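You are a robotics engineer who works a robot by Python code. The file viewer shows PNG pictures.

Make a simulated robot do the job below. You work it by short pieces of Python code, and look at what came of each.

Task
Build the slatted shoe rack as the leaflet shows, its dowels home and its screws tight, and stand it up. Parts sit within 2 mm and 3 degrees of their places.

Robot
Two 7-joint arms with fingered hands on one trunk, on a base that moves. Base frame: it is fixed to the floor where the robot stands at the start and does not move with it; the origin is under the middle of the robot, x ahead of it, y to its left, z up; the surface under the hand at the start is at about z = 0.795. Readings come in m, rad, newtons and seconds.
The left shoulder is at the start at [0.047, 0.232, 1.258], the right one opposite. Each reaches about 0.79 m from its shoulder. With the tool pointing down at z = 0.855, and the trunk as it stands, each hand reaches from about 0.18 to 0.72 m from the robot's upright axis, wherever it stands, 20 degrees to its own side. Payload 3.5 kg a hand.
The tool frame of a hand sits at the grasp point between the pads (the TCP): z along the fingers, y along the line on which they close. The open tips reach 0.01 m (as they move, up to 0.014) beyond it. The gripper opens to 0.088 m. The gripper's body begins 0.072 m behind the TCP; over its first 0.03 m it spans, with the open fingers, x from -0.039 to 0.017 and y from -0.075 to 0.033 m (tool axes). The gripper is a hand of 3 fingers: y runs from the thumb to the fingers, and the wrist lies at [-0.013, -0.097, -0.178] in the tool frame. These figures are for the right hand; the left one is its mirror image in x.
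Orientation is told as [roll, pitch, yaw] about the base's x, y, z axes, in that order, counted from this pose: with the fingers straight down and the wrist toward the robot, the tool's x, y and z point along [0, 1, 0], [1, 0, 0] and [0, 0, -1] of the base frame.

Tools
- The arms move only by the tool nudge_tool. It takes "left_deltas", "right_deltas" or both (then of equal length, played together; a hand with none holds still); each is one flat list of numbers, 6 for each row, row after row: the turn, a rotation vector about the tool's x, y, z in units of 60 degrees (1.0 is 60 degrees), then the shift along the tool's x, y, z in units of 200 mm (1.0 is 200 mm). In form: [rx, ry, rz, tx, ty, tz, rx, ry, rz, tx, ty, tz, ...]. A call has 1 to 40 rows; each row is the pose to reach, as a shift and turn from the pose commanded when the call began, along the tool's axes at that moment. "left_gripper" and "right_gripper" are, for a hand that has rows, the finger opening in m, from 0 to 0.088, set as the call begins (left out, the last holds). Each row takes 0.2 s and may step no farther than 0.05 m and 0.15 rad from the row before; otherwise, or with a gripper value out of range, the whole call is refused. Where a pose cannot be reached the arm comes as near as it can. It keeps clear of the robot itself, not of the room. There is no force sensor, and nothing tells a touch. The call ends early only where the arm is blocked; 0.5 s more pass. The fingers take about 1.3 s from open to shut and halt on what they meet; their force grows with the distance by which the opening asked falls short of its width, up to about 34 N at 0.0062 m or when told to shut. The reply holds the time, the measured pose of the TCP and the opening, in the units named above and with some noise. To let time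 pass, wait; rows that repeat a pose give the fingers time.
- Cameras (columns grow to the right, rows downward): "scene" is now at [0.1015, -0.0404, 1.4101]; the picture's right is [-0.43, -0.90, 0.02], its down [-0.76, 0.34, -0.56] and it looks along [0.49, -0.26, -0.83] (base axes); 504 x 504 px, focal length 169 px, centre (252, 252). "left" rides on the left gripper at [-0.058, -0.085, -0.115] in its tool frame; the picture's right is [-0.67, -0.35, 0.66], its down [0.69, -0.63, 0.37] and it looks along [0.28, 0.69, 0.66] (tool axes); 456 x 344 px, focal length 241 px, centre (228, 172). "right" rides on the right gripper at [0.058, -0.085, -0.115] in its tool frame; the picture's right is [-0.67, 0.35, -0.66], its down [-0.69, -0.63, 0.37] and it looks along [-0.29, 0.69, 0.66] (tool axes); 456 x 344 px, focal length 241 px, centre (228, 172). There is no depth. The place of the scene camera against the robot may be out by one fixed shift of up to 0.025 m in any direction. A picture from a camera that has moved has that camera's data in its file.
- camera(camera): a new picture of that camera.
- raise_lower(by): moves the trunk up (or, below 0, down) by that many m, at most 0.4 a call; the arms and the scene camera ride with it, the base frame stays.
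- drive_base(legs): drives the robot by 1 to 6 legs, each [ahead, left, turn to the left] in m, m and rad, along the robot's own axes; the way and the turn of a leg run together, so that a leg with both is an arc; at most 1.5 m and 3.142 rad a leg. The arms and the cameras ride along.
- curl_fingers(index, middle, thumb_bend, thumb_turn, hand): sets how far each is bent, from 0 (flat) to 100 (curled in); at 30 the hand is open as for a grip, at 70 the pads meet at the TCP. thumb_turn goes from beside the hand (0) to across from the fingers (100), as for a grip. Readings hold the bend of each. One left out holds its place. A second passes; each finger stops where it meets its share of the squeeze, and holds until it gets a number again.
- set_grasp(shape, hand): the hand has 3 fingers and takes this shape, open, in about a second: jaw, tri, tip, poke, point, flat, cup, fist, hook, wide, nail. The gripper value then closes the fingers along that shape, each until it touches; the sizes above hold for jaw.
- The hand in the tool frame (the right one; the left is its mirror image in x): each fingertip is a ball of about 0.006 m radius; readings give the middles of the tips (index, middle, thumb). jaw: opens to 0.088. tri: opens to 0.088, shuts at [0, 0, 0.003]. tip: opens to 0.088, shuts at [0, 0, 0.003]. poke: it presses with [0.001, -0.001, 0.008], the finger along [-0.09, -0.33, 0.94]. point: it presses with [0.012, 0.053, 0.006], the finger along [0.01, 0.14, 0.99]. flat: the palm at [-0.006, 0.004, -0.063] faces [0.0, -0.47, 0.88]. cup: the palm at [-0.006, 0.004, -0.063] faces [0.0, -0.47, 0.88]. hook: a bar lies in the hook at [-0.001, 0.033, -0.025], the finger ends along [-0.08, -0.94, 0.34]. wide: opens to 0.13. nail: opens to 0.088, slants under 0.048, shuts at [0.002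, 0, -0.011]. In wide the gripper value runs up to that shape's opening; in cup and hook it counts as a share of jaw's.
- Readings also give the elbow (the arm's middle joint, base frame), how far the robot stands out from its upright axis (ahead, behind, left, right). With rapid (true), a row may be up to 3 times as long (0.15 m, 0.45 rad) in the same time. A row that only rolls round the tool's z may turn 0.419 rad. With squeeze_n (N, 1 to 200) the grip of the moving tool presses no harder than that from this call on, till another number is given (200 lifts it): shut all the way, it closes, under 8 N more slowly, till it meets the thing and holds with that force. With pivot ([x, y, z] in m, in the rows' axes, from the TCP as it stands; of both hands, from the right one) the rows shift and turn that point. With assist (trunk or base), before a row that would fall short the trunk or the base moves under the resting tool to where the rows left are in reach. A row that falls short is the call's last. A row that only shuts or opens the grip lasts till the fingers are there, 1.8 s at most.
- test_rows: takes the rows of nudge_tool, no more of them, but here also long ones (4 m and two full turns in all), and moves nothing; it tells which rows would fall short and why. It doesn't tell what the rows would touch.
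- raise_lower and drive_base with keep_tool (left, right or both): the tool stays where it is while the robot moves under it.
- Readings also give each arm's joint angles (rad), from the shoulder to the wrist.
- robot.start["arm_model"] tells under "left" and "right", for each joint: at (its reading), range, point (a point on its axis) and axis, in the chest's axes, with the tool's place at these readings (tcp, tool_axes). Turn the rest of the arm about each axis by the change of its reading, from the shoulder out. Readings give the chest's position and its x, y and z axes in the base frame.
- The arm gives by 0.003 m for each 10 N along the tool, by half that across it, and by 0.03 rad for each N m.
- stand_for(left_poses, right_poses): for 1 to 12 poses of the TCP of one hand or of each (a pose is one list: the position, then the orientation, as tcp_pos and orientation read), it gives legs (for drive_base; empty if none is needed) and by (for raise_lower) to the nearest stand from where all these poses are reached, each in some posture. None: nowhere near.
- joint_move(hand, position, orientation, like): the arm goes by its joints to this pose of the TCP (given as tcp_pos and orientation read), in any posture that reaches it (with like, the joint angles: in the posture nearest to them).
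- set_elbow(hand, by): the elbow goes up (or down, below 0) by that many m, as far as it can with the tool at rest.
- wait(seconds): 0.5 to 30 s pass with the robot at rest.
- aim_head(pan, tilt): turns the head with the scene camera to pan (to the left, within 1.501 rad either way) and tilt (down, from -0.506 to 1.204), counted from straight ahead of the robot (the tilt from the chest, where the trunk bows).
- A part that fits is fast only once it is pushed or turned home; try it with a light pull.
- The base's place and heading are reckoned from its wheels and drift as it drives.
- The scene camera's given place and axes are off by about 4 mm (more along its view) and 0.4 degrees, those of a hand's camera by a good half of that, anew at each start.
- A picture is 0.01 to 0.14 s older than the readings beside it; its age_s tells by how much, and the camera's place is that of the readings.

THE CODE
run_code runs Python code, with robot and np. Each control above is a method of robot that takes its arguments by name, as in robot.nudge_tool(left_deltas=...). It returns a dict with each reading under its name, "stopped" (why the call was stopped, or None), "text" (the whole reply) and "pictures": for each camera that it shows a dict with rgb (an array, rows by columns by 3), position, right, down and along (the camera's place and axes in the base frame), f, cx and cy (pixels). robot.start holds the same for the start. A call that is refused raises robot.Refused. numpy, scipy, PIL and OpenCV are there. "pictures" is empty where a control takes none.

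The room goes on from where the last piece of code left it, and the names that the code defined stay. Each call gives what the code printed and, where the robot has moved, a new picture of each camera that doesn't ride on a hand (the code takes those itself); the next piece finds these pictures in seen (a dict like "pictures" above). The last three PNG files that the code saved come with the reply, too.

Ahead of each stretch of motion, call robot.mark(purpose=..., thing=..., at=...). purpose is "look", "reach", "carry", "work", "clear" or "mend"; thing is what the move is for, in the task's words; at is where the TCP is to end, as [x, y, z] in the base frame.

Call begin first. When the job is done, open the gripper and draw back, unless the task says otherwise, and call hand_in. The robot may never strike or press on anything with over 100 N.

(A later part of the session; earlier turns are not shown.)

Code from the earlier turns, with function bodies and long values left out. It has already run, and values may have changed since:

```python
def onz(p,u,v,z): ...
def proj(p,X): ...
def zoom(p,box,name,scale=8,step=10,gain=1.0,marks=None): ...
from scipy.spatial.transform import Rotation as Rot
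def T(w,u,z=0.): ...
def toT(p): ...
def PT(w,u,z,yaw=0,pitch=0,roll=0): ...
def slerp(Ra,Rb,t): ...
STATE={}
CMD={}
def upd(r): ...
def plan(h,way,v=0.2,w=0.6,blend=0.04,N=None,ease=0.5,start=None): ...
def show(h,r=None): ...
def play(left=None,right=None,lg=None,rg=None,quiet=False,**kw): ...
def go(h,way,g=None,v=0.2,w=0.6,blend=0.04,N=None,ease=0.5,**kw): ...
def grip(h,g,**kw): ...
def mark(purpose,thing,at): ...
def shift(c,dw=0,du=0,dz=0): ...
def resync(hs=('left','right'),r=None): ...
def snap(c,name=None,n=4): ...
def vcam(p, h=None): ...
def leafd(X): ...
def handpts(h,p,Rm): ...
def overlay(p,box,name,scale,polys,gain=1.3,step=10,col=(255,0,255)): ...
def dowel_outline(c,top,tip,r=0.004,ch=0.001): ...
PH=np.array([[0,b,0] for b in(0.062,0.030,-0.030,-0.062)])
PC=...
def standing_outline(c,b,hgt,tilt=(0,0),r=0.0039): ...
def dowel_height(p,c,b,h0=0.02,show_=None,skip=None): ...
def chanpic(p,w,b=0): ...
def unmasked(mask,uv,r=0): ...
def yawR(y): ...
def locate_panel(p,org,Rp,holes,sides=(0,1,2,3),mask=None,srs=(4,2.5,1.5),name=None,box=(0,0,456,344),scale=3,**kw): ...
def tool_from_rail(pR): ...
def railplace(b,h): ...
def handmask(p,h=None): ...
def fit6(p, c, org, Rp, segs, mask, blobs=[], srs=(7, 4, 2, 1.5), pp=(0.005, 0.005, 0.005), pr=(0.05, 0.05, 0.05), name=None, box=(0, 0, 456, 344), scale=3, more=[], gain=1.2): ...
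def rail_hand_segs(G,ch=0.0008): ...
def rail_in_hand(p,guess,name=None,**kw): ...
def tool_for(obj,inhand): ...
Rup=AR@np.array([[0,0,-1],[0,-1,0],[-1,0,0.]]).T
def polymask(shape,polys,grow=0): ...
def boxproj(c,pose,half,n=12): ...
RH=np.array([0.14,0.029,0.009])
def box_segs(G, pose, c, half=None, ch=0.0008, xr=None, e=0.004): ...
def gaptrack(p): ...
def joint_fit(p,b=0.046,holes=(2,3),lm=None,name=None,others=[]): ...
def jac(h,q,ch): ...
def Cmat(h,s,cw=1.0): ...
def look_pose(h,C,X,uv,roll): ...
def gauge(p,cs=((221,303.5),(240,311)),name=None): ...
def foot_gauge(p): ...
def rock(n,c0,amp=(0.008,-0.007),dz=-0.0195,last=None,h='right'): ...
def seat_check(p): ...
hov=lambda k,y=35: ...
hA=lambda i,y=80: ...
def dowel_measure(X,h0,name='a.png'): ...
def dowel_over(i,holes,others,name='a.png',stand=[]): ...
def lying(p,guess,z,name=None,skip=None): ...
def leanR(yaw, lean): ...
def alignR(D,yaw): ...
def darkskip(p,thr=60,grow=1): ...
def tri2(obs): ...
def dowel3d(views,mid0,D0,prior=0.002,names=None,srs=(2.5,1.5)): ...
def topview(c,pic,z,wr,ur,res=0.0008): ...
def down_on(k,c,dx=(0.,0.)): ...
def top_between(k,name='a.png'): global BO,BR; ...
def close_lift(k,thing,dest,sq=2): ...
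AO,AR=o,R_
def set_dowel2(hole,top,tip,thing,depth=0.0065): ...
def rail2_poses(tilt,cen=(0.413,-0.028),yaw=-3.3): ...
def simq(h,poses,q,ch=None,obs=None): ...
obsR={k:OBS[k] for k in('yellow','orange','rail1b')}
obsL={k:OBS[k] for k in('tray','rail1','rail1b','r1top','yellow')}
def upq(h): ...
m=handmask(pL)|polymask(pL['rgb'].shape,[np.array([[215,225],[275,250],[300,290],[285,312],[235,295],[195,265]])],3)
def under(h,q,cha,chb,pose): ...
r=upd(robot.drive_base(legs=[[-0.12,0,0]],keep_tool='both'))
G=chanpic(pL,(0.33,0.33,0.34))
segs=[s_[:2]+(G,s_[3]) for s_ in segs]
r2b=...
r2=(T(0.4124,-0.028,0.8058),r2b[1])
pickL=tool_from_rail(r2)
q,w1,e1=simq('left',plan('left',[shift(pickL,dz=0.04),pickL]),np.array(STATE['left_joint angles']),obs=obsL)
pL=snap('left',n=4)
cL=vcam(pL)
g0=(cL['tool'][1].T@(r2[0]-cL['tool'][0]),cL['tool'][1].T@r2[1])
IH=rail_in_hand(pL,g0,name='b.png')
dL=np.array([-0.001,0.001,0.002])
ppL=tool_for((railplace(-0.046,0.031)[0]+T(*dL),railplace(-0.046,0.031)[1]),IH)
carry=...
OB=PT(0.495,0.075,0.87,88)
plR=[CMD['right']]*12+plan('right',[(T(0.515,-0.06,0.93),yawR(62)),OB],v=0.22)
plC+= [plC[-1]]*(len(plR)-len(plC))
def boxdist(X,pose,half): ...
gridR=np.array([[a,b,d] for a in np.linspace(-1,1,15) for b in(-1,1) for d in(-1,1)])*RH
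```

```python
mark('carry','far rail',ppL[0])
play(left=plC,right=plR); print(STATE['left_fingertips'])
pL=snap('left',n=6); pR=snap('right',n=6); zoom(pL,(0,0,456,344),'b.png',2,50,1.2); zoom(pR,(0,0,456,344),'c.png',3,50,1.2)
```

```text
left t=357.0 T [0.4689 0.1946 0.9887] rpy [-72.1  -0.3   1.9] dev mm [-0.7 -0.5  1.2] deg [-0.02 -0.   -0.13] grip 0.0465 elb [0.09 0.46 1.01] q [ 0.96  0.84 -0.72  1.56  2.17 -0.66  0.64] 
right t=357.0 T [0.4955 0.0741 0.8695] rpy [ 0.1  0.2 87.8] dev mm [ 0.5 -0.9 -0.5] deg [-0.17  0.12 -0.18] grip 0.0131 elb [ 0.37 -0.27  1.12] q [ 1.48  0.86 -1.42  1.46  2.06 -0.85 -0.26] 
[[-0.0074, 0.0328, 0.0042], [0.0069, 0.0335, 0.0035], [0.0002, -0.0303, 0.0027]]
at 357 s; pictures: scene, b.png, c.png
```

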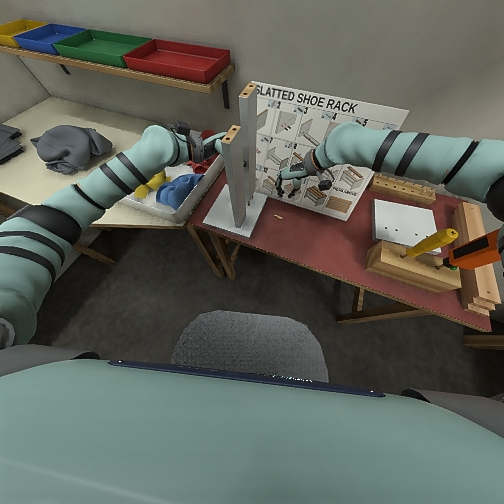

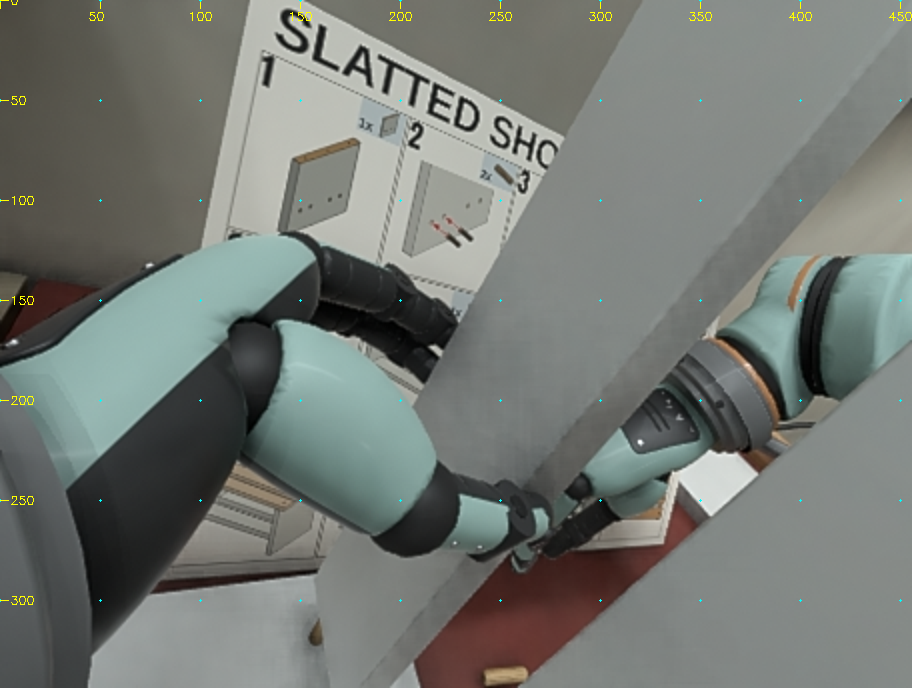

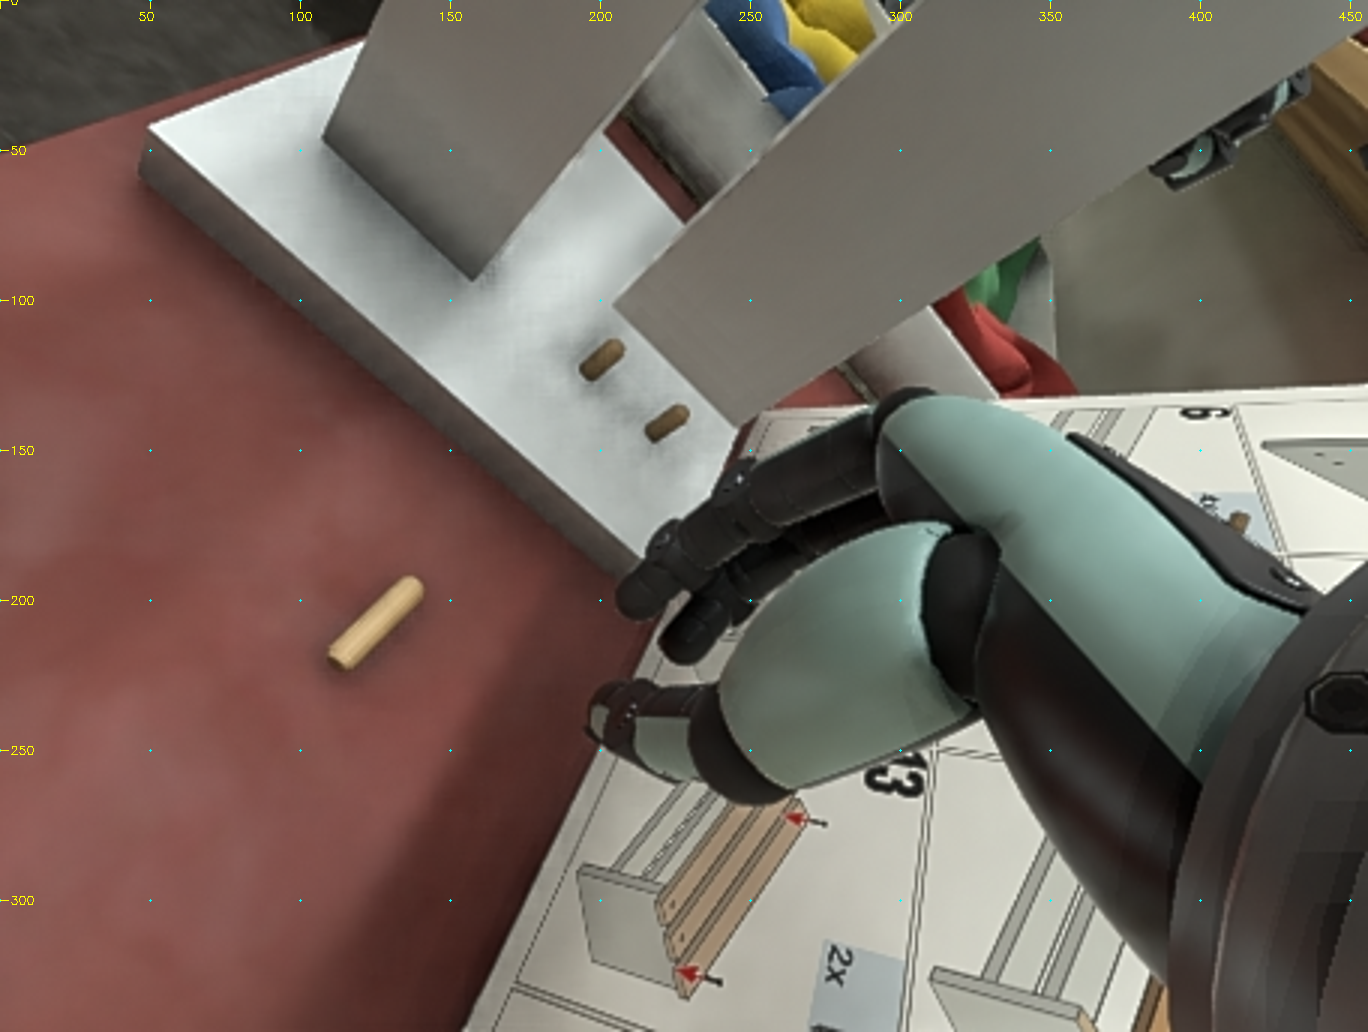

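```python
def asm_segs(G,c,pose,rails=(0.046,),panel=True):
    o,R_=pose; out=[]
    if panel:
        half=np.array([0.085,0.095,0.009]); off=np.array([0.0363,0,-0.009])
        out+=[(A+off,B+off,g,s_) for A,B,g,s_ in box_segs(G,(o+R_@off,R_),c,half) if A[2]>0 and B[2]>0]
    Rl=AR.T@Rup
    for b in rails:
        cen=np.array([0,b,0.14]); out+=[(cen+Rl@A,cen+Rl@B,g,s_) for A,B,g,s_ in box_segs(G,(o+R_@cen,R_@Rl),c) if abs(A[0]-B[0])>0.01]
    return out
def foot2(pL,pR,IH,b=-0.046,names=('a.png','b.png','c.png')):
    cLx=vcam(pL); cRx=vcam(pR); GL=chanpic(pL,(0.33,0.33,0.34)); GR=chanpic(pR,(0.33,0.33,0.34))
    IH=rail_in_hand(pL,IH); rail=(cLx['tool'][0]+cLx['tool'][1]@IH[0],cLx['tool'][1]@IH[1]); railR=(rail[0]-T(*dL),rail[1])
    r1=railplace(0.046,0); hmR=handmask(pR)
    mR=hmR|polymask(hmR.shape,[boxproj(cRx,r_,RH) for r_ in(railR,r1)],5)
    _,oR,RR=locate_panel(pR,AO,AR,[],mask=mR,srs=(7,4,2,1.5))
    ds=[]
    for i in(2,3):
        try: bb,hh,s=dowel_height(pR,cRx,oR+RR@PH[i],0.0173,skip=lambda a:not unmasked(polymask(hmR.shape,[boxproj(cRx,railR,RH)],2),a,0.5)[0]); ds.append(RR.T@(bb-oR)-PH[i]); print('  dowel',i,(ds[-1]*1e3).round(1),'h %.1f'%(hh*1e3))
        except Exception as ex: print('  dowel',i,'n/a')
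    # left camera against the assembly
    hmL=handmask(pL)|polymask(hmR.shape,[np.array([[190,220],[260,235],[285,265],[265,290],[190,280]])],2); mL=hmL|polymask(hmL.shape,[boxproj(cLx,rail,RH)],4)
    sg=asm_segs(GL,cLx,(oR+T(*dL),RR),panel=False); mL2=mL|polymask(hmL.shape,[boxproj(cLx,(r1[0]+T(*dL),r1[1]),RH)],5)
    oL,RL_=fit6(pL,cLx,oR+T(*dL),RR,sg[:],mL,more=[(pL,cLx,asm_segs(GL,cLx,(oR+T(*dL),RR),rails=()),mL2,[])],pp=(0.002,0.002,0.002),pr=(0.003,0.003,0.003),srs=(6,4,2,1.5),name=names[0],box=(50,150,456,344),scale=3)
    cL2=dict(cLx); M=RR@RL_.T; cL2['position']=oR+M@(cLx['position']-oL)
    for k in('right','down','along'): cL2[k]=M@np.array(cLx[k])
    rail2=(oR+M@(rail[0]-oL),M@rail[1]); F0=rail2[0]+rail2[1][:,0]*0.14; sh=lambda S:[(A-[0.14,0,0],B-[0.14,0,0],g,s_) for A,B,g,s_ in S]
    print(' foot by left',(RR.T@(F0-oR)*1e3).round(1))
    F,RF=fit6(pR,cRx,F0,rail2[1],sh(box_segs(GR,rail2,cRx,xr=(0.0,0.14))),hmR,pp=(0.003,0.003,0.003),pr=(0.006,0.006,0.006),more=[(pL,cL2,sh(rail_hand_segs(GL)),hmL,[])],srs=(6,4,2,1.5),name=names[1],box=(170,0,380,170),scale=5)
    err=Rot.from_matrix(RF@(RR@AR.T@Rup).T).as_rotvec(); Fr=RR.T@(F-oR); print('foot',(Fr*1e3).round(1),'lean deg',np.degrees(RR.T@err).round(2))
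    return IH,Fr,err,RR,(oR,RR)
IH,F,err,RR,pose_=foot2(pL,pR,IH)
```

```text
fit6 d mm [-0.2  0.2 -0.1] deg [0.35 0.49 0.44] sd [1.1 0.2 0.2] [0.17 0.12 0.09] edges [(30, 0.0), (22, -0.1), (30, -0.2), (29, 0.4), (29, 0.3), (30, -0.4), (26, -0.0)] blobs []
 fit [0.4252 0.1868 0.8137] yaw 91.79 sd mm [0.17 0.52 0.44] blobs [] edges [(24, 0.0), (24, 0.0), (24, 0.0)]
  dowel 2 [0.3 0.2 0. ] h 17.4
  dowel 3 [0.6 0.1 0. ] h 17.2
 fit6 d mm [ 0.6  0.1 -1.2] deg [0.07 0.03 0.02] sd [1.9 0.6 1.2] [0.09 0.17 0.17] edges [(27, -0.1), (30, -0.0)] blobs []
 foot by left [  1.3 -46.4  32.5]
Traceback (most recent call last):
  File "code182", line 31, in <module>
    IH,F,err,RR,pose_=foot2(pL,pR,IH)
                      ~~~~~^^^^^^^^^^
  File "code182", line 28, in foot2
    F,RF=fit6(pR,cRx,F0,rail2[1],sh(box_segs(GR,rail2,cRx,xr=(0.0,0.14))),hmR,pp=(0.003,0.003,0.003),pr=(0.006,0.006,0.006),more=[(pL,cL2,sh(rail_hand_segs(GL)),hmL,[])],srs=(6,4,2,1.5),name=names[1],box=(170,0,380,170),scale=5)
                                                                                                                                          ~~^^^^^^^^^^^^^^^^^^^^
  File "code182", line 26, in <lambda>
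    rail2=(oR+M@(rail[0]-oL),M@rail[1]); F0=rail2[0]+rail2[1][:,0]*0.14; sh=lambda S:[(A-[0.14,0,0],B-[0.14,0,0],g,s_) for A,B,g,s_ in S]
                                                                                       ~^~~~~~~~~~~
TypeError: unsupported operand type(s) for -: 'list' and 'list'
at 357 s; pictures: a.png
```

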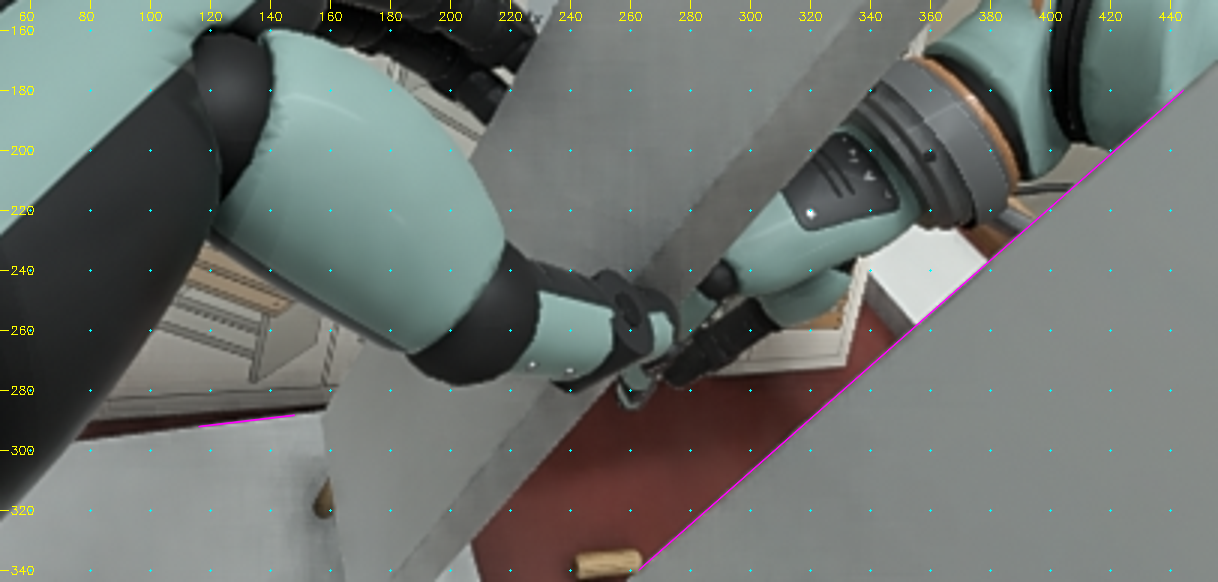

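```python
cLx=vcam(pL); cRx=vcam(pR); GL=chanpic(pL,(0.33,0.33,0.34)); GR=chanpic(pR,(0.33,0.33,0.34)); hmR=handmask(pR); r1=railplace(0.046,0)
rail=(cLx['tool'][0]+cLx['tool'][1]@IH[0],cLx['tool'][1]@IH[1])
_,oR,RR=locate_panel(pR,AO,AR,[],mask=hmR|polymask(hmR.shape,[boxproj(cRx,r_,RH) for r_ in(rail,r1)],6),srs=(7,4,2,1.5)); oR=oR+RR@[0.0003,0.0001,0]
def satblob(p,uv,r):
    a=p['rgb']; s=np.clip(((a[...,1]+4)/(a[...,2]+4)-1.12)/0.2,0,1)*(a[...,1]>45); ys,xs=np.mgrid[:a.shape[0],:a.shape[1]]; w=s*(np.hypot(xs+.5-uv[0],ys+.5-uv[1])<r); return np.array([(w*(xs+.5)).sum(),(w*(ys+.5)).sum()])/w.sum()
uR=satblob(pR,(125,207),26); uL=satblob(pL,(252,338),14); XD=onz(cRx,*uR,oR[2]-0.018+0.004); print(uR,uL,toT(XD).round(4),proj(cLx,XD+T(*dL)).round(1),proj(cLx,oR+RR@PH[3]+T(*dL)).round(1))
overlay(pL,(140,280,280,344),'a.png',9,[dowel_outline(cLx,oR+RR@PH[3]+T(*dL),oR+RR@PH[3]+T(*dL)+[0,0,0.0175]),proj(cLx,XD+T(*dL))],gain=1.4)
sh=lambda S:[(np.array(A)-[0.14,0,0],np.array(B)-[0.14,0,0],g,s_) for A,B,g,s_ in S]
railR=(rail[0]-T(*dL),rail[1]); F0=railR[0]+railR[1][:,0]*0.14
F1,RF=fit6(pR,cRx,F0,railR[1],sh(box_segs(GR,railR,cRx,xr=(0.0,0.14))),hmR,pp=(0.003,0.004,0.004),pr=(0.01,0.01,0.01),srs=(6,4,2,1.5),name='b.png',box=(170,0,380,170),scale=5)
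print('foot by right',(RR.T@(F1-oR)*1e3).round(1),np.degrees(RR.T@Rot.from_matrix(RF@(RR@AR.T@Rup).T).as_rotvec()).round(2))
```

```text
fit [0.4253 0.1868 0.8137] yaw 91.78 sd mm [0.17 0.52 0.44] blobs [] edges [(24, 0.0), (24, -0.0), (24, 0.0)]
[125.7438913  207.61212211] [252.80605901 337.66506465] [0.4548 0.0752 0.7997] [253.3 337.1] [159.2 317.5]
 fit6 d mm [ 0.   2.8 -4.4] deg [3.39 3.45 1.7 ] sd [0.8 0.2 1.1] [0.59 0.69 0.14] edges [(27, -0.2), (24, 0.4), (25, 0.0), (30, 0.0), (30, -0.1)] blobs []
foot by right [  4.7 -47.9  31. ] [-1.66 -3.44 -3.31]
at 357 s; pictures: a.png, b.png
```

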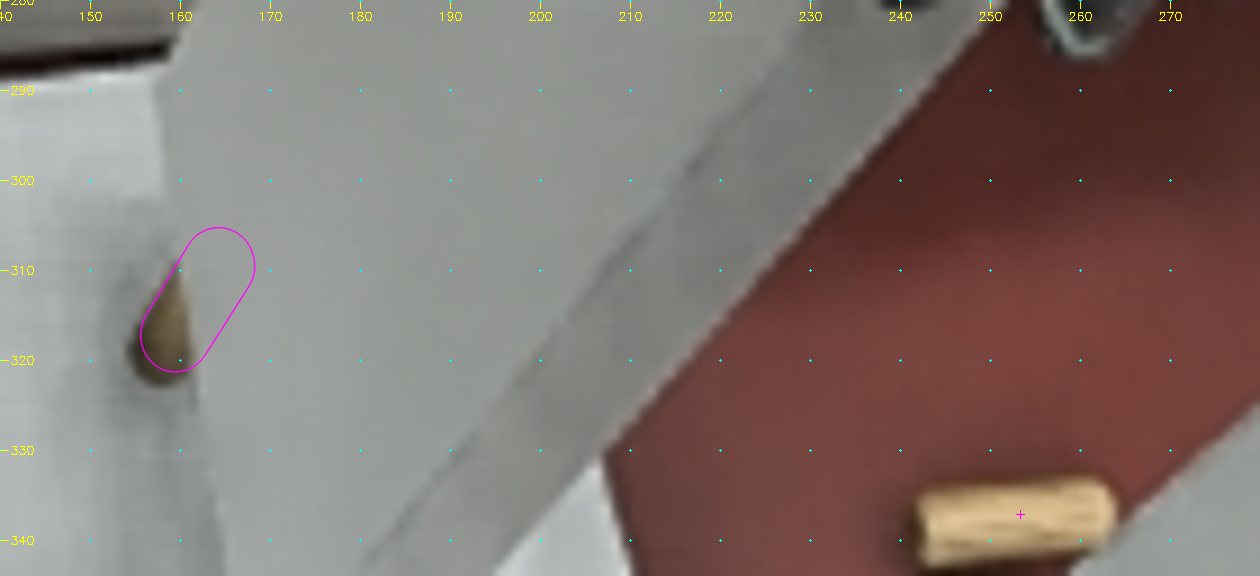

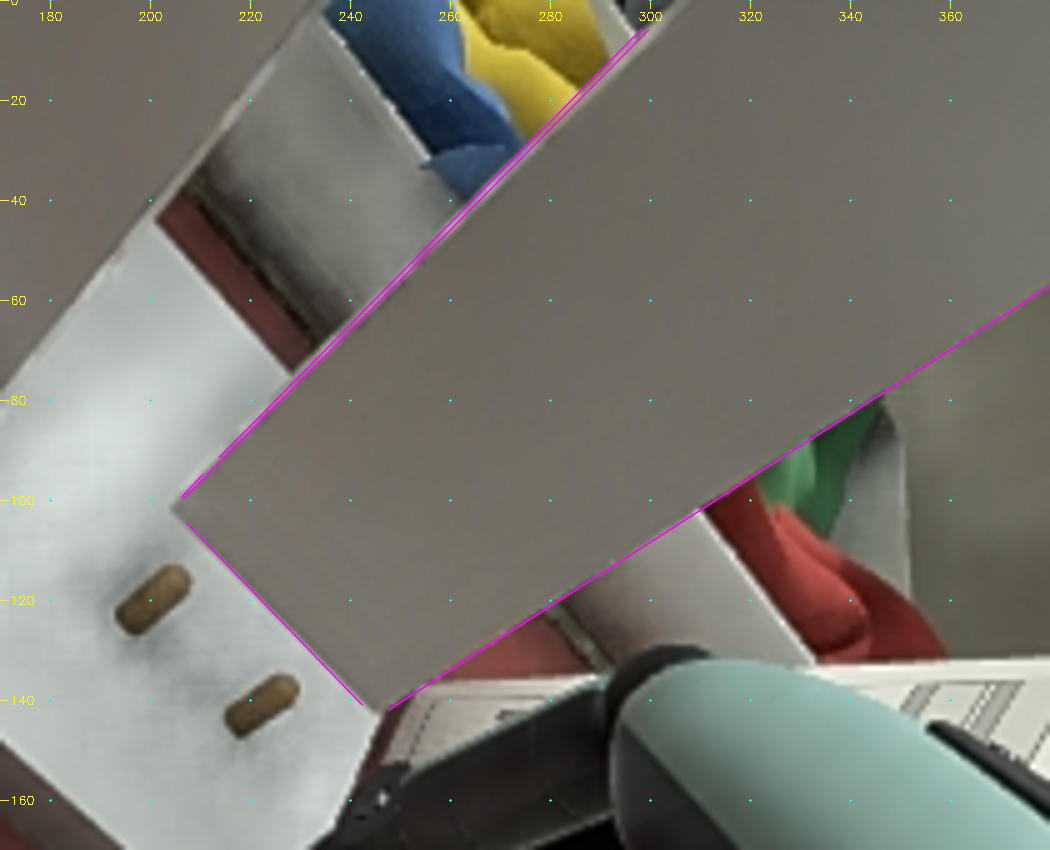

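```python
import inspect
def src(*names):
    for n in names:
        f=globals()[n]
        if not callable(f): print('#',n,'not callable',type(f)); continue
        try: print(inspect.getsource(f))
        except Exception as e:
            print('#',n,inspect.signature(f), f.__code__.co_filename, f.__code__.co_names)
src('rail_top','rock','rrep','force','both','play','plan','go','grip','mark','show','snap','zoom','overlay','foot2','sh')
```

```text
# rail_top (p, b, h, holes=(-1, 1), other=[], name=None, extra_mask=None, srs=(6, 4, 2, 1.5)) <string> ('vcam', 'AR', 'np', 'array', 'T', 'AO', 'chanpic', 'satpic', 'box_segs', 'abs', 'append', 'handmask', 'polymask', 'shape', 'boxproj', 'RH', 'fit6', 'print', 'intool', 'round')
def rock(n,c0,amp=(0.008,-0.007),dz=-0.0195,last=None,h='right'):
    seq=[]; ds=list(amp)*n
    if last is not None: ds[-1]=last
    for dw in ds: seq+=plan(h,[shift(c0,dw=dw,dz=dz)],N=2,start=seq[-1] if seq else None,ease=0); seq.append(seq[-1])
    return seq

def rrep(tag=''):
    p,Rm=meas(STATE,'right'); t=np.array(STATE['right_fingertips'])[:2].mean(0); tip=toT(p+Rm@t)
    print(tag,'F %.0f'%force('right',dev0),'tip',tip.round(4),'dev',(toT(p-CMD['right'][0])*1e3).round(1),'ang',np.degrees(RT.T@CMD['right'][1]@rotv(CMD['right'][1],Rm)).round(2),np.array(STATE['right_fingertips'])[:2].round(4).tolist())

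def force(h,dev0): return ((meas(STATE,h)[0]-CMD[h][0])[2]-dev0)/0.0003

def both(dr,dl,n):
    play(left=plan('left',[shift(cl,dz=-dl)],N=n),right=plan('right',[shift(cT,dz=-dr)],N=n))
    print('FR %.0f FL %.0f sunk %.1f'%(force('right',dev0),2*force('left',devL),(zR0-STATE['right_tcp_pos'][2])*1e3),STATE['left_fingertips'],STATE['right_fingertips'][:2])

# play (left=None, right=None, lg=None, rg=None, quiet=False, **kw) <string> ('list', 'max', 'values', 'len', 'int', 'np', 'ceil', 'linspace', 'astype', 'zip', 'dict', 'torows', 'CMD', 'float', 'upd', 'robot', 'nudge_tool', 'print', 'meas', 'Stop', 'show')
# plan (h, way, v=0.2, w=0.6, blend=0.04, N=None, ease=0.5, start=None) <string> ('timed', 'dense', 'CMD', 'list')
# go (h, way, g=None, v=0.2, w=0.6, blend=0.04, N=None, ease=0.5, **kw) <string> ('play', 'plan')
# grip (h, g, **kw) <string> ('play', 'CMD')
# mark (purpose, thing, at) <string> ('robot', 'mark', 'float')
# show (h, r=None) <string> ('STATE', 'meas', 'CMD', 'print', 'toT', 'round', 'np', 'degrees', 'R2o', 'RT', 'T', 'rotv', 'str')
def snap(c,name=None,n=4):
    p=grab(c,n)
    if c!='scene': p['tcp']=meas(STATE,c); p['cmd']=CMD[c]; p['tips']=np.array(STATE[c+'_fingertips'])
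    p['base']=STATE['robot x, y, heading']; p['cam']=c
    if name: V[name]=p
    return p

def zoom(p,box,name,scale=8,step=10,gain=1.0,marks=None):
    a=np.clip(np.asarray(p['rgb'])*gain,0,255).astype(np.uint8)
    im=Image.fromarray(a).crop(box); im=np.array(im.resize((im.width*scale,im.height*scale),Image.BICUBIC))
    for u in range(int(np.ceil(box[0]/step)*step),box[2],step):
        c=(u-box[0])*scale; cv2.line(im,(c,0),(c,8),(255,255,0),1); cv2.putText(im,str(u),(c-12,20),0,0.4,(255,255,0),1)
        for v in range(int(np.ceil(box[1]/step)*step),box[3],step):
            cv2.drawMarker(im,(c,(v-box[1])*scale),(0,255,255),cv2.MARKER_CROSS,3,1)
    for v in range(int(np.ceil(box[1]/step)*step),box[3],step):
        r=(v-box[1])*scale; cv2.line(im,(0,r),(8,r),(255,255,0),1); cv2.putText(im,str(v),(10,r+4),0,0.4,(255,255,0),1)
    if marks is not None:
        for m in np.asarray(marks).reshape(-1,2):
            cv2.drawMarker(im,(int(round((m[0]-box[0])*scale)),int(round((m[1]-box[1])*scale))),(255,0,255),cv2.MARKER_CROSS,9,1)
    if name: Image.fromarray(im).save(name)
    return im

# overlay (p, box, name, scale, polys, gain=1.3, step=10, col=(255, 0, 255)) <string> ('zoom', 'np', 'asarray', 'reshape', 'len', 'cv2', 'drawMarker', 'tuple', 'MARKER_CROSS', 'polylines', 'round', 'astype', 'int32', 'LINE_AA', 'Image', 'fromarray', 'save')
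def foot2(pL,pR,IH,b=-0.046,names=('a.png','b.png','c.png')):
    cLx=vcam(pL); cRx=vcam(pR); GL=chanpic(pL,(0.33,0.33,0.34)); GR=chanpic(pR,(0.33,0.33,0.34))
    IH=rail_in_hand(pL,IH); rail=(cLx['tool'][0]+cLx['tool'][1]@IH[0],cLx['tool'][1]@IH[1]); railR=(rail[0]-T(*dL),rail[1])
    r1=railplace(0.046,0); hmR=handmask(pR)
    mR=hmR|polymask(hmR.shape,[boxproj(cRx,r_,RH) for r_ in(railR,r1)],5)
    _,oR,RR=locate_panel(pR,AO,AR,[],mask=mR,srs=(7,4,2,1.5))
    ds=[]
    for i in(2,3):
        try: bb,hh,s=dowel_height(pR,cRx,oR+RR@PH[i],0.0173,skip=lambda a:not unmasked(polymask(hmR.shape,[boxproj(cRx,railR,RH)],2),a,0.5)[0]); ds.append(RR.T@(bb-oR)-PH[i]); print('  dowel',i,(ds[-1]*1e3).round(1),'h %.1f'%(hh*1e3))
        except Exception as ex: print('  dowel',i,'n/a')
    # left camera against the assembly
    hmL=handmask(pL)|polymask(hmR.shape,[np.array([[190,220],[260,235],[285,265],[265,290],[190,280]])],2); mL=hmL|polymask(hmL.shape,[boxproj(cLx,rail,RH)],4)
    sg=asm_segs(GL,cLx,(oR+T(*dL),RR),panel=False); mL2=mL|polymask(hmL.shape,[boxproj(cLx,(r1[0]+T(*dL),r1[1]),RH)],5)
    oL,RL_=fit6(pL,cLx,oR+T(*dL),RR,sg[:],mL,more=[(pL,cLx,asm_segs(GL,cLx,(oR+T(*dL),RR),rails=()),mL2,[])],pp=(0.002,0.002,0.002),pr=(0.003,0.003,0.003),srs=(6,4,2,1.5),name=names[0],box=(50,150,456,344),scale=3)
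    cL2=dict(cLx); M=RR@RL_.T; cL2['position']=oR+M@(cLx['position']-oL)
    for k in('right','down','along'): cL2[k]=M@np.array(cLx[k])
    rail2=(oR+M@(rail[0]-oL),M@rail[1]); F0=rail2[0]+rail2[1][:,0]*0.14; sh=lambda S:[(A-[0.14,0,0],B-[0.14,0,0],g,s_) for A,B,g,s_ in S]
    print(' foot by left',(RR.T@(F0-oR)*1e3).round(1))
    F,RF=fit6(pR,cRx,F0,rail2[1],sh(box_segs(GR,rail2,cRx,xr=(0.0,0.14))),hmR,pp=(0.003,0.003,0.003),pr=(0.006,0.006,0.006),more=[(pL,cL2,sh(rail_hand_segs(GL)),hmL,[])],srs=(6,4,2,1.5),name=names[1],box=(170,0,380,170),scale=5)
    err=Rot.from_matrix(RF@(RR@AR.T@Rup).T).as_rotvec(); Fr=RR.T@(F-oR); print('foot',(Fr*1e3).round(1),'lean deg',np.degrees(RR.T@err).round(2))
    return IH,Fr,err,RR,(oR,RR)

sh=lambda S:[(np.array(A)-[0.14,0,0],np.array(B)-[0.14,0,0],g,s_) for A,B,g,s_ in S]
at 357 s; pictures: none, as the robot has not moved
```

```python
pL=snap('left'); pR=snap('right')
zoom(pL,(0,0,456,344),'a.png',scale=2,step=50,gain=1.2)
zoom(pR,(0,0,456,344),'b.png',scale=2,step=50,gain=1.2)
zoom(pR,(170,0,380,170),'c.png',scale=5,step=20,gain=1.2)
show('left'); show('right')
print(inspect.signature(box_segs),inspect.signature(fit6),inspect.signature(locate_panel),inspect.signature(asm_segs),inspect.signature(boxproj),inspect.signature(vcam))
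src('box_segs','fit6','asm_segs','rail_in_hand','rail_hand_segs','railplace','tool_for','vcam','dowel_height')
print(RH,PC,PH,Rup,IH)
```

```text
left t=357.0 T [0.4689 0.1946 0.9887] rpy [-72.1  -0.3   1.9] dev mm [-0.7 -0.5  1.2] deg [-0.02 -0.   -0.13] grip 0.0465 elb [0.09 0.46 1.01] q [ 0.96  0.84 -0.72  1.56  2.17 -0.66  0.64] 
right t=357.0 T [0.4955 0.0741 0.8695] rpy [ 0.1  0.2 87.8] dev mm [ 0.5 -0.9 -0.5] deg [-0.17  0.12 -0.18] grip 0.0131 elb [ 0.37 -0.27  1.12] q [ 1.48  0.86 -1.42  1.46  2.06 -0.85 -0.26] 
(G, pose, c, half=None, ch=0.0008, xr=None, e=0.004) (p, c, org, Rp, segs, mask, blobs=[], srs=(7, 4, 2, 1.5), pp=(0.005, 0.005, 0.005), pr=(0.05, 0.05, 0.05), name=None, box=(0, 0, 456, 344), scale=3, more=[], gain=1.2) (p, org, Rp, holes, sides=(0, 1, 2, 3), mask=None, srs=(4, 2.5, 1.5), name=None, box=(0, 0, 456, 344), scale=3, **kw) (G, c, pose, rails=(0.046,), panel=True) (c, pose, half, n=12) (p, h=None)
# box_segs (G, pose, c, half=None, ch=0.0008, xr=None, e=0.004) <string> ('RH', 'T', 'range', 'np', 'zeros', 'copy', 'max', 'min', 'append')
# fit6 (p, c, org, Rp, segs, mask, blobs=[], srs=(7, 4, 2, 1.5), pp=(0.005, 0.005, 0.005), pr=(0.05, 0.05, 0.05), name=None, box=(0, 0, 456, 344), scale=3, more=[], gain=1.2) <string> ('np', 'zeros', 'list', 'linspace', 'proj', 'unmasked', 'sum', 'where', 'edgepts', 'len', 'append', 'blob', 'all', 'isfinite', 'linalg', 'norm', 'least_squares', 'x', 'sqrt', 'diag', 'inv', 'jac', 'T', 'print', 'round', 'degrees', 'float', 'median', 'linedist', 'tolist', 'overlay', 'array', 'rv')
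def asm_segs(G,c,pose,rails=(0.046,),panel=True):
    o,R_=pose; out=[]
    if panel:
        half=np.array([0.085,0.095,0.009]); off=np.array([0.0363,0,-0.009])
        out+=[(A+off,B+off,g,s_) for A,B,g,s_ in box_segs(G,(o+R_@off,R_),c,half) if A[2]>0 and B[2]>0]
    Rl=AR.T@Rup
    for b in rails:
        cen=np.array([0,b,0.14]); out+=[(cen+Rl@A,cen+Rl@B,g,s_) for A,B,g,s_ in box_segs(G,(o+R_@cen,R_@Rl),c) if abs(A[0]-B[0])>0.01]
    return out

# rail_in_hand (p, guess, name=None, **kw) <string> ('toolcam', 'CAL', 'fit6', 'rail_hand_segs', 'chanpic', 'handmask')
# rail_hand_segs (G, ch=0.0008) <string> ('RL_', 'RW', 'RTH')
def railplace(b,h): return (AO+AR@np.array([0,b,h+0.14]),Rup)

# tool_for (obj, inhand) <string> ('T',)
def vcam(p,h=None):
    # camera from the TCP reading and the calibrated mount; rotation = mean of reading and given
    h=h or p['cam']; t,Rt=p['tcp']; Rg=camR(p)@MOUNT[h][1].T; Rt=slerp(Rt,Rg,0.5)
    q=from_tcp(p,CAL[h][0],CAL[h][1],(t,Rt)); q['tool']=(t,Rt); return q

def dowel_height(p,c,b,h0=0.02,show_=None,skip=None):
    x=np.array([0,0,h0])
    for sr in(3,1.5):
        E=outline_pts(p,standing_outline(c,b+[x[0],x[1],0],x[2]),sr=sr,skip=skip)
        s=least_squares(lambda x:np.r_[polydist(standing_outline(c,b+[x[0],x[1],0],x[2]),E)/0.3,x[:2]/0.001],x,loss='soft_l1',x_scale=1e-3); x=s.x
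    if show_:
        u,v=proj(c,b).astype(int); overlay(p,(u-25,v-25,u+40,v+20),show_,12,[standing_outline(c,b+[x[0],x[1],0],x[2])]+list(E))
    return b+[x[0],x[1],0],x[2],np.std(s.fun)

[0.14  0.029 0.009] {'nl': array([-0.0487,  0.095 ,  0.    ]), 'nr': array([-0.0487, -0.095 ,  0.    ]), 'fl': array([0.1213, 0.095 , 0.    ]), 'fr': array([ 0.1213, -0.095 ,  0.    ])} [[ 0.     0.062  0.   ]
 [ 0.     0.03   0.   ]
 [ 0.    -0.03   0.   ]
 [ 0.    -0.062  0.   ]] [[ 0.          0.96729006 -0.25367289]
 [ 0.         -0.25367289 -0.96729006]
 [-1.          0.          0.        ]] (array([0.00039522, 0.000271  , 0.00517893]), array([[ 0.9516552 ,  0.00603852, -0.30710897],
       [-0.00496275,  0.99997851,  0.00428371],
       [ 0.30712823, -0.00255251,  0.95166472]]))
at 357 s; pictures: a.png, b.png, c.png
```

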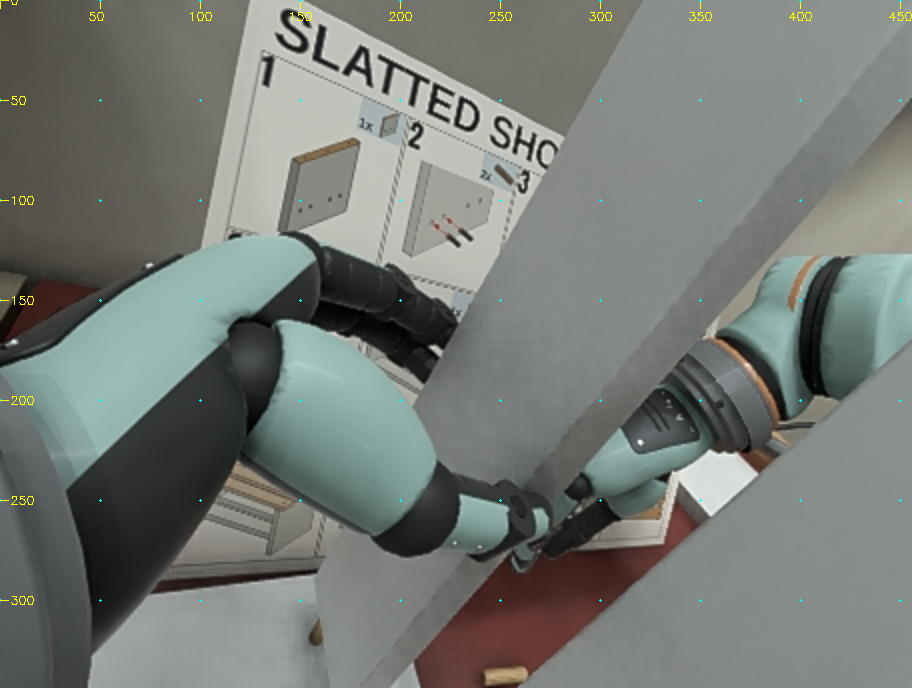

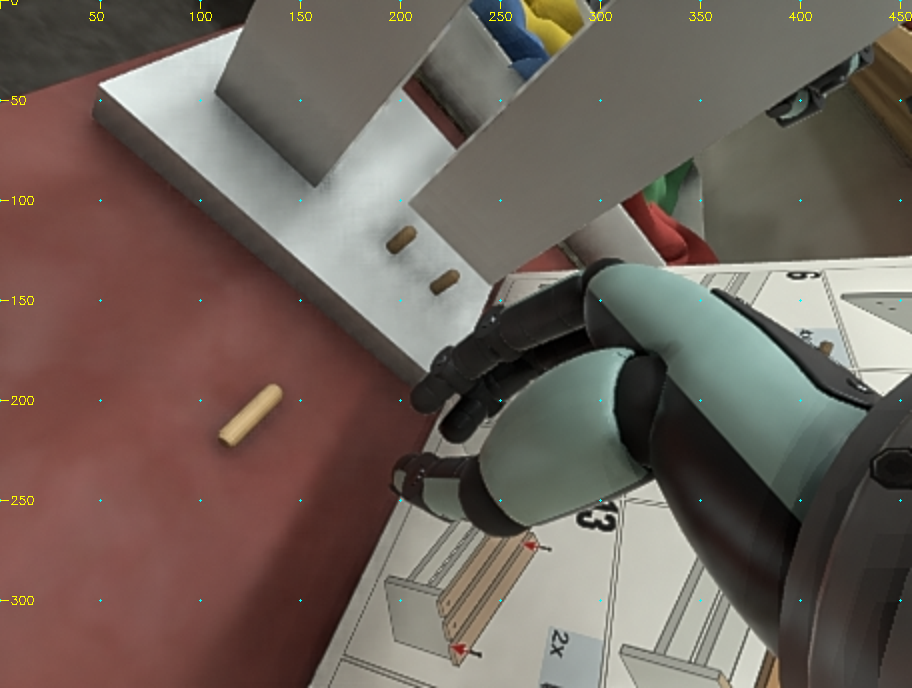

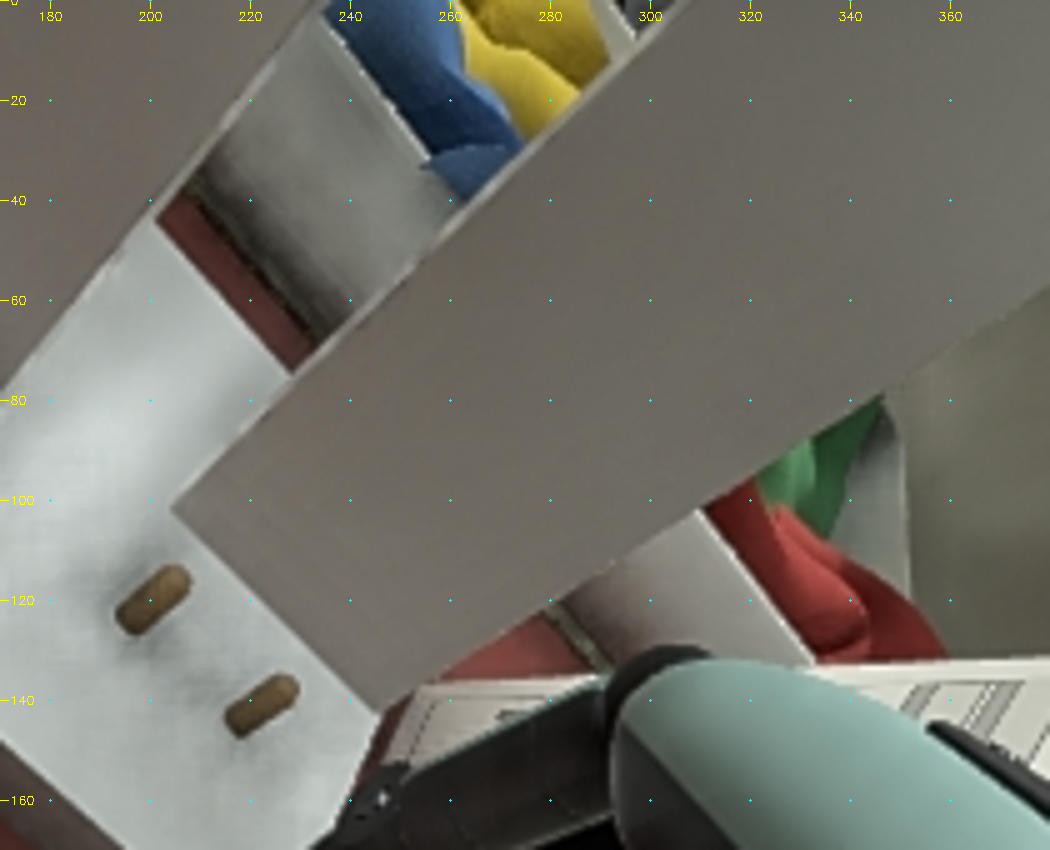

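```python
def foot3(pL,pR,IH,names=('a.png','b.png'),F0=None):
    cLx=vcam(pL); cRx=vcam(pR); GL=chanpic(pL,(0.33,0.33,0.34)); GR=chanpic(pR,(0.33,0.33,0.34))
    IH=rail_in_hand(pL,IH); rail=(cLx['tool'][0]+cLx['tool'][1]@IH[0],cLx['tool'][1]@IH[1]); railR=(rail[0]-T(*dL),rail[1])
    r1=railplace(0.046,0); hmR=handmask(pR)
    mR=hmR|polymask(hmR.shape,[boxproj(cRx,r_,RH) for r_ in(railR,r1)],5)
    _,oR,RR=locate_panel(pR,AO,AR,[],mask=mR,srs=(7,4,2,1.5))
    F0=railR[0]+railR[1][:,0]*0.14
    print('foot by readings',(RR.T@(F0-oR)*1e3).round(1),'lean',np.degrees(RR.T@Rot.from_matrix(railR[1]@(RR@AR.T@Rup).T).as_rotvec()).round(2))
    S=box_segs(GR,railR,cRx,xr=(0.0,0.14))
    for A,B,g,s_ in S: print(np.round(A,4),np.round(B,4),s_,proj(cRx,railR[0]+railR[1]@A).round(1),proj(cRx,railR[0]+railR[1]@B).round(1))
    return IH,railR,oR,RR,cRx,GR,hmR,S
IH2,railR,oR,RR,cRx,GR,hmR,S=foot3(pL,pR,IH)
print(toT(oR),IH2)
def boxedges(c,pose,half):
    out=[]
    for ax in range(3):
        o=[i for i in range(3) if i!=ax]
        for s1 in(-1,1):
            for s2 in(-1,1):
                A=np.zeros(3);A[o[0]]=s1*half[o[0]];A[o[1]]=s2*half[o[1]];B=A.copy();A[ax]=-half[ax];B[ax]=half[ax]
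                P=np.array([pose[0]+pose[1]@(A+(B-A)*t) for t in np.linspace(0,1,8)])
                ok=((P-c['position'])@c['along'])>0.03
                if ok.sum()>1: out.append(np.array([proj(c,x) for x in P[ok]]))
    return out
r1=(oR+RR@np.array([0,0.046,0.14]),RR@AR.T@Rup)
overlay(pR,(90,0,330,170),'a.png',5,boxedges(cRx,railR,RH)+boxedges(cRx,r1,RH)+[proj(cRx,oR+RR@(PH[i]+[0,0,z])) for i in(2,3) for z in(0,0.0173)],step=20)
```

```text
fit6 d mm [-0.2  0.2 -0.1] deg [0.35 0.49 0.44] sd [1.1 0.2 0.2] [0.17 0.12 0.09] edges [(30, 0.0), (22, -0.2), (29, -0.2), (29, 0.4), (29, 0.3), (30, -0.4), (26, -0.0)] blobs []
 fit [0.4252 0.1868 0.8137] yaw 91.79 sd mm [0.17 0.52 0.44] blobs [] edges [(24, 0.0), (24, 0.0), (24, 0.0)]
foot by readings [  1.9 -46.3  31.2] lean [-0.42 -0.47 -0.28]
[ 0.     -0.029  -0.0082] [ 0.136  -0.029  -0.0082] 0 [347.8 -41.7] [211.   91.8]
[ 0.     -0.0286  0.0086] [ 0.136  -0.0286  0.0086] 0 [348.8 -38.3] [204.9 100.4]
[0.     0.029  0.0082] [0.136  0.029  0.0082] 0 [397.4  46. ] [246.6 142.1]
[ 0.14   -0.025   0.0082] [0.14   0.025  0.0082] 0 [205.4 105.3] [241.2 141.2]
[ 0.1392 -0.029  -0.005 ] [ 0.1392 -0.029   0.005 ] 0 [207.9  95.2] [204.  100.1]
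[0.42522861 0.18676933 0.81373089] (array([0.00025772, 0.0004224 , 0.0050369 ]), array([[ 9.54273076e-01, -3.07088892e-03, -2.98920503e-01],
       [ 2.64249615e-03,  9.99994821e-01, -1.83731151e-03],
       [ 2.98924597e-01,  9.63400630e-04,  9.54276248e-01]]))
at 357 s; pictures: a.png
```

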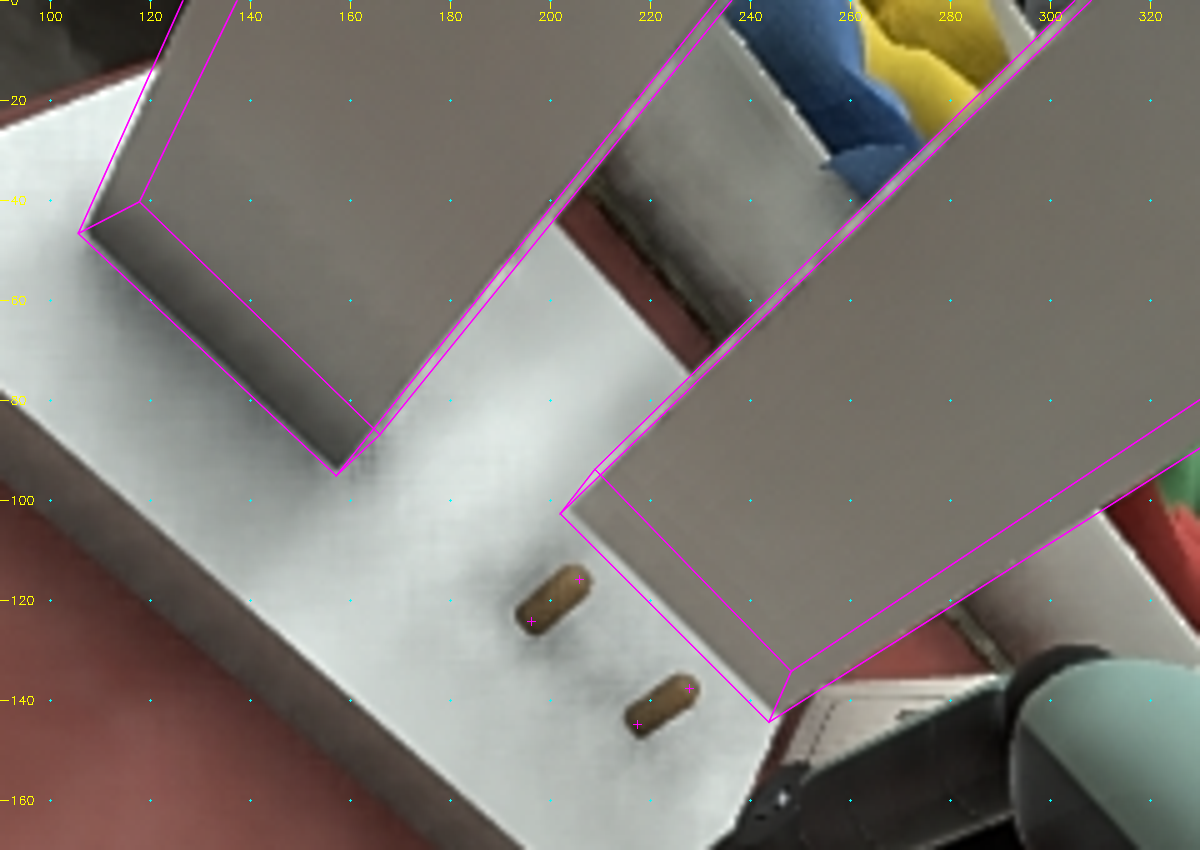

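```python
def foot4(pL,pR,IH,names=('a.png','b.png'),pa=0.0015):
    cLx=vcam(pL); cRx=vcam(pR); GL=chanpic(pL,(0.33,0.33,0.34)); GR=chanpic(pR,(0.33,0.33,0.34))
    IHn=rail_in_hand(pL,IH); IHn=((IH[0]+IHn[0])/2,slerp(IH[1],IHn[1],0.5))
    rail=(cLx['tool'][0]+cLx['tool'][1]@IHn[0],cLx['tool'][1]@IHn[1]); railR=(rail[0]-T(*dL),rail[1])
    r1=railplace(0.046,0); hmR=handmask(pR)
    mR=hmR|polymask(hmR.shape,[boxproj(cRx,r_,RH) for r_ in(railR,r1)],5)
    _,oR,RR=locate_panel(pR,AO,AR,[],mask=mR,srs=(7,4,2,1.5))
    F0=railR[0]+railR[1][:,0]*0.14
    print('foot by readings',(RR.T@(F0-oR)*1e3).round(1),'lean',np.degrees(RR.T@Rot.from_matrix(railR[1]@(RR@AR.T@Rup).T).as_rotvec()).round(2))
    S=box_segs(GR,railR,cRx,xr=(0.0,0.14)); S=[s for s in S if np.linalg.norm(np.array(s[0])-s[1])>0.02 and not(abs(s[0][1]+0.0286)<1e-4 and abs(s[0][2]-0.0086)<1e-4)]
    F,RF=fit6(pR,cRx,F0,railR[1],sh(S),hmR,pp=(pa,pa,pa),pr=(0.004,0.004,0.004),srs=(2,1.5),name=names[0],box=(170,0,400,170),scale=5)
    err=Rot.from_matrix(RF@(RR@AR.T@Rup).T).as_rotvec(); Fr=RR.T@(F-oR); print('foot',(Fr*1e3).round(1),'lean deg',np.degrees(RR.T@err).round(2))
    # rail 1 the same way, as a check of the bias
    r1=(oR+RR@np.array([0,0.046,0.14]),RR@AR.T@Rup); S1=box_segs(GR,r1,cRx,xr=(0.03,0.14)); S1=[s for s in S1 if np.linalg.norm(np.array(s[0])-s[1])>0.02 and not(abs(abs(s[0][1])-0.0286)<1e-4 and abs(s[0][2]-0.0086)<1e-4)]
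    F1,RF1=fit6(pR,cRx,r1[0]+r1[1][:,0]*0.14,r1[1],sh(S1),hmR,pp=(pa,pa,pa),pr=(0.004,0.004,0.004),srs=(2,1.5))
    print('rail1 foot',(RR.T@(F1-oR)*1e3).round(1),np.degrees(RR.T@Rot.from_matrix(RF1@r1[1].T).as_rotvec()).round(2))
    # left view: the dowels against the rail
    oL=oR+T(*dL)
    overlay(pL,(130,270,230,344),names[1],10,boxedges(cLx,rail,RH)+[standing_outline(cLx,oL+RR@PH[i],0.0173) for i in(2,3)])
    return IHn,Fr,err,RR,oR
IH2,F,err,RR,oR=foot4(pL,pR,IH)
```

```text
fit6 d mm [-0.2  0.2 -0.1] deg [0.35 0.49 0.44] sd [1.1 0.2 0.2] [0.17 0.12 0.09] edges [(30, 0.0), (22, -0.2), (29, -0.2), (29, 0.4), (29, 0.3), (30, -0.4), (26, -0.0)] blobs []
 fit [0.4252 0.1868 0.8137] yaw 91.79 sd mm [0.17 0.52 0.44] blobs [] edges [(24, 0.0), (24, 0.0), (24, 0.0)]
foot by readings [  1.2 -45.7  31.1] lean [-0.2  -0.22 -0.1 ]
 fit6 d mm [-2.1  0.6 -0.2] deg [-0.01 -0.02  0.14] sd [0.5 0.2 0.6] [0.22 0.22 0.15] edges [(17, 0.0), (26, 0.0), (30, -0.0)] blobs []
foot [  1.4 -46.3  33.2] lean deg [-0.35 -0.2  -0.09]
 fit6 d mm [ 5.2 -1.9 -6.1] deg [0.03 0.02 0.  ] sd [0.6 0.3 0.6] [0.22 0.23 0.15] edges [(30, -0.1), (24, 0.1), (30, 0.0)] blobs []
rail1 foot [ 6.  48.  -5.2] [-0.   -0.02 -0.03]
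at 357 s; pictures: a.png, b.png
```

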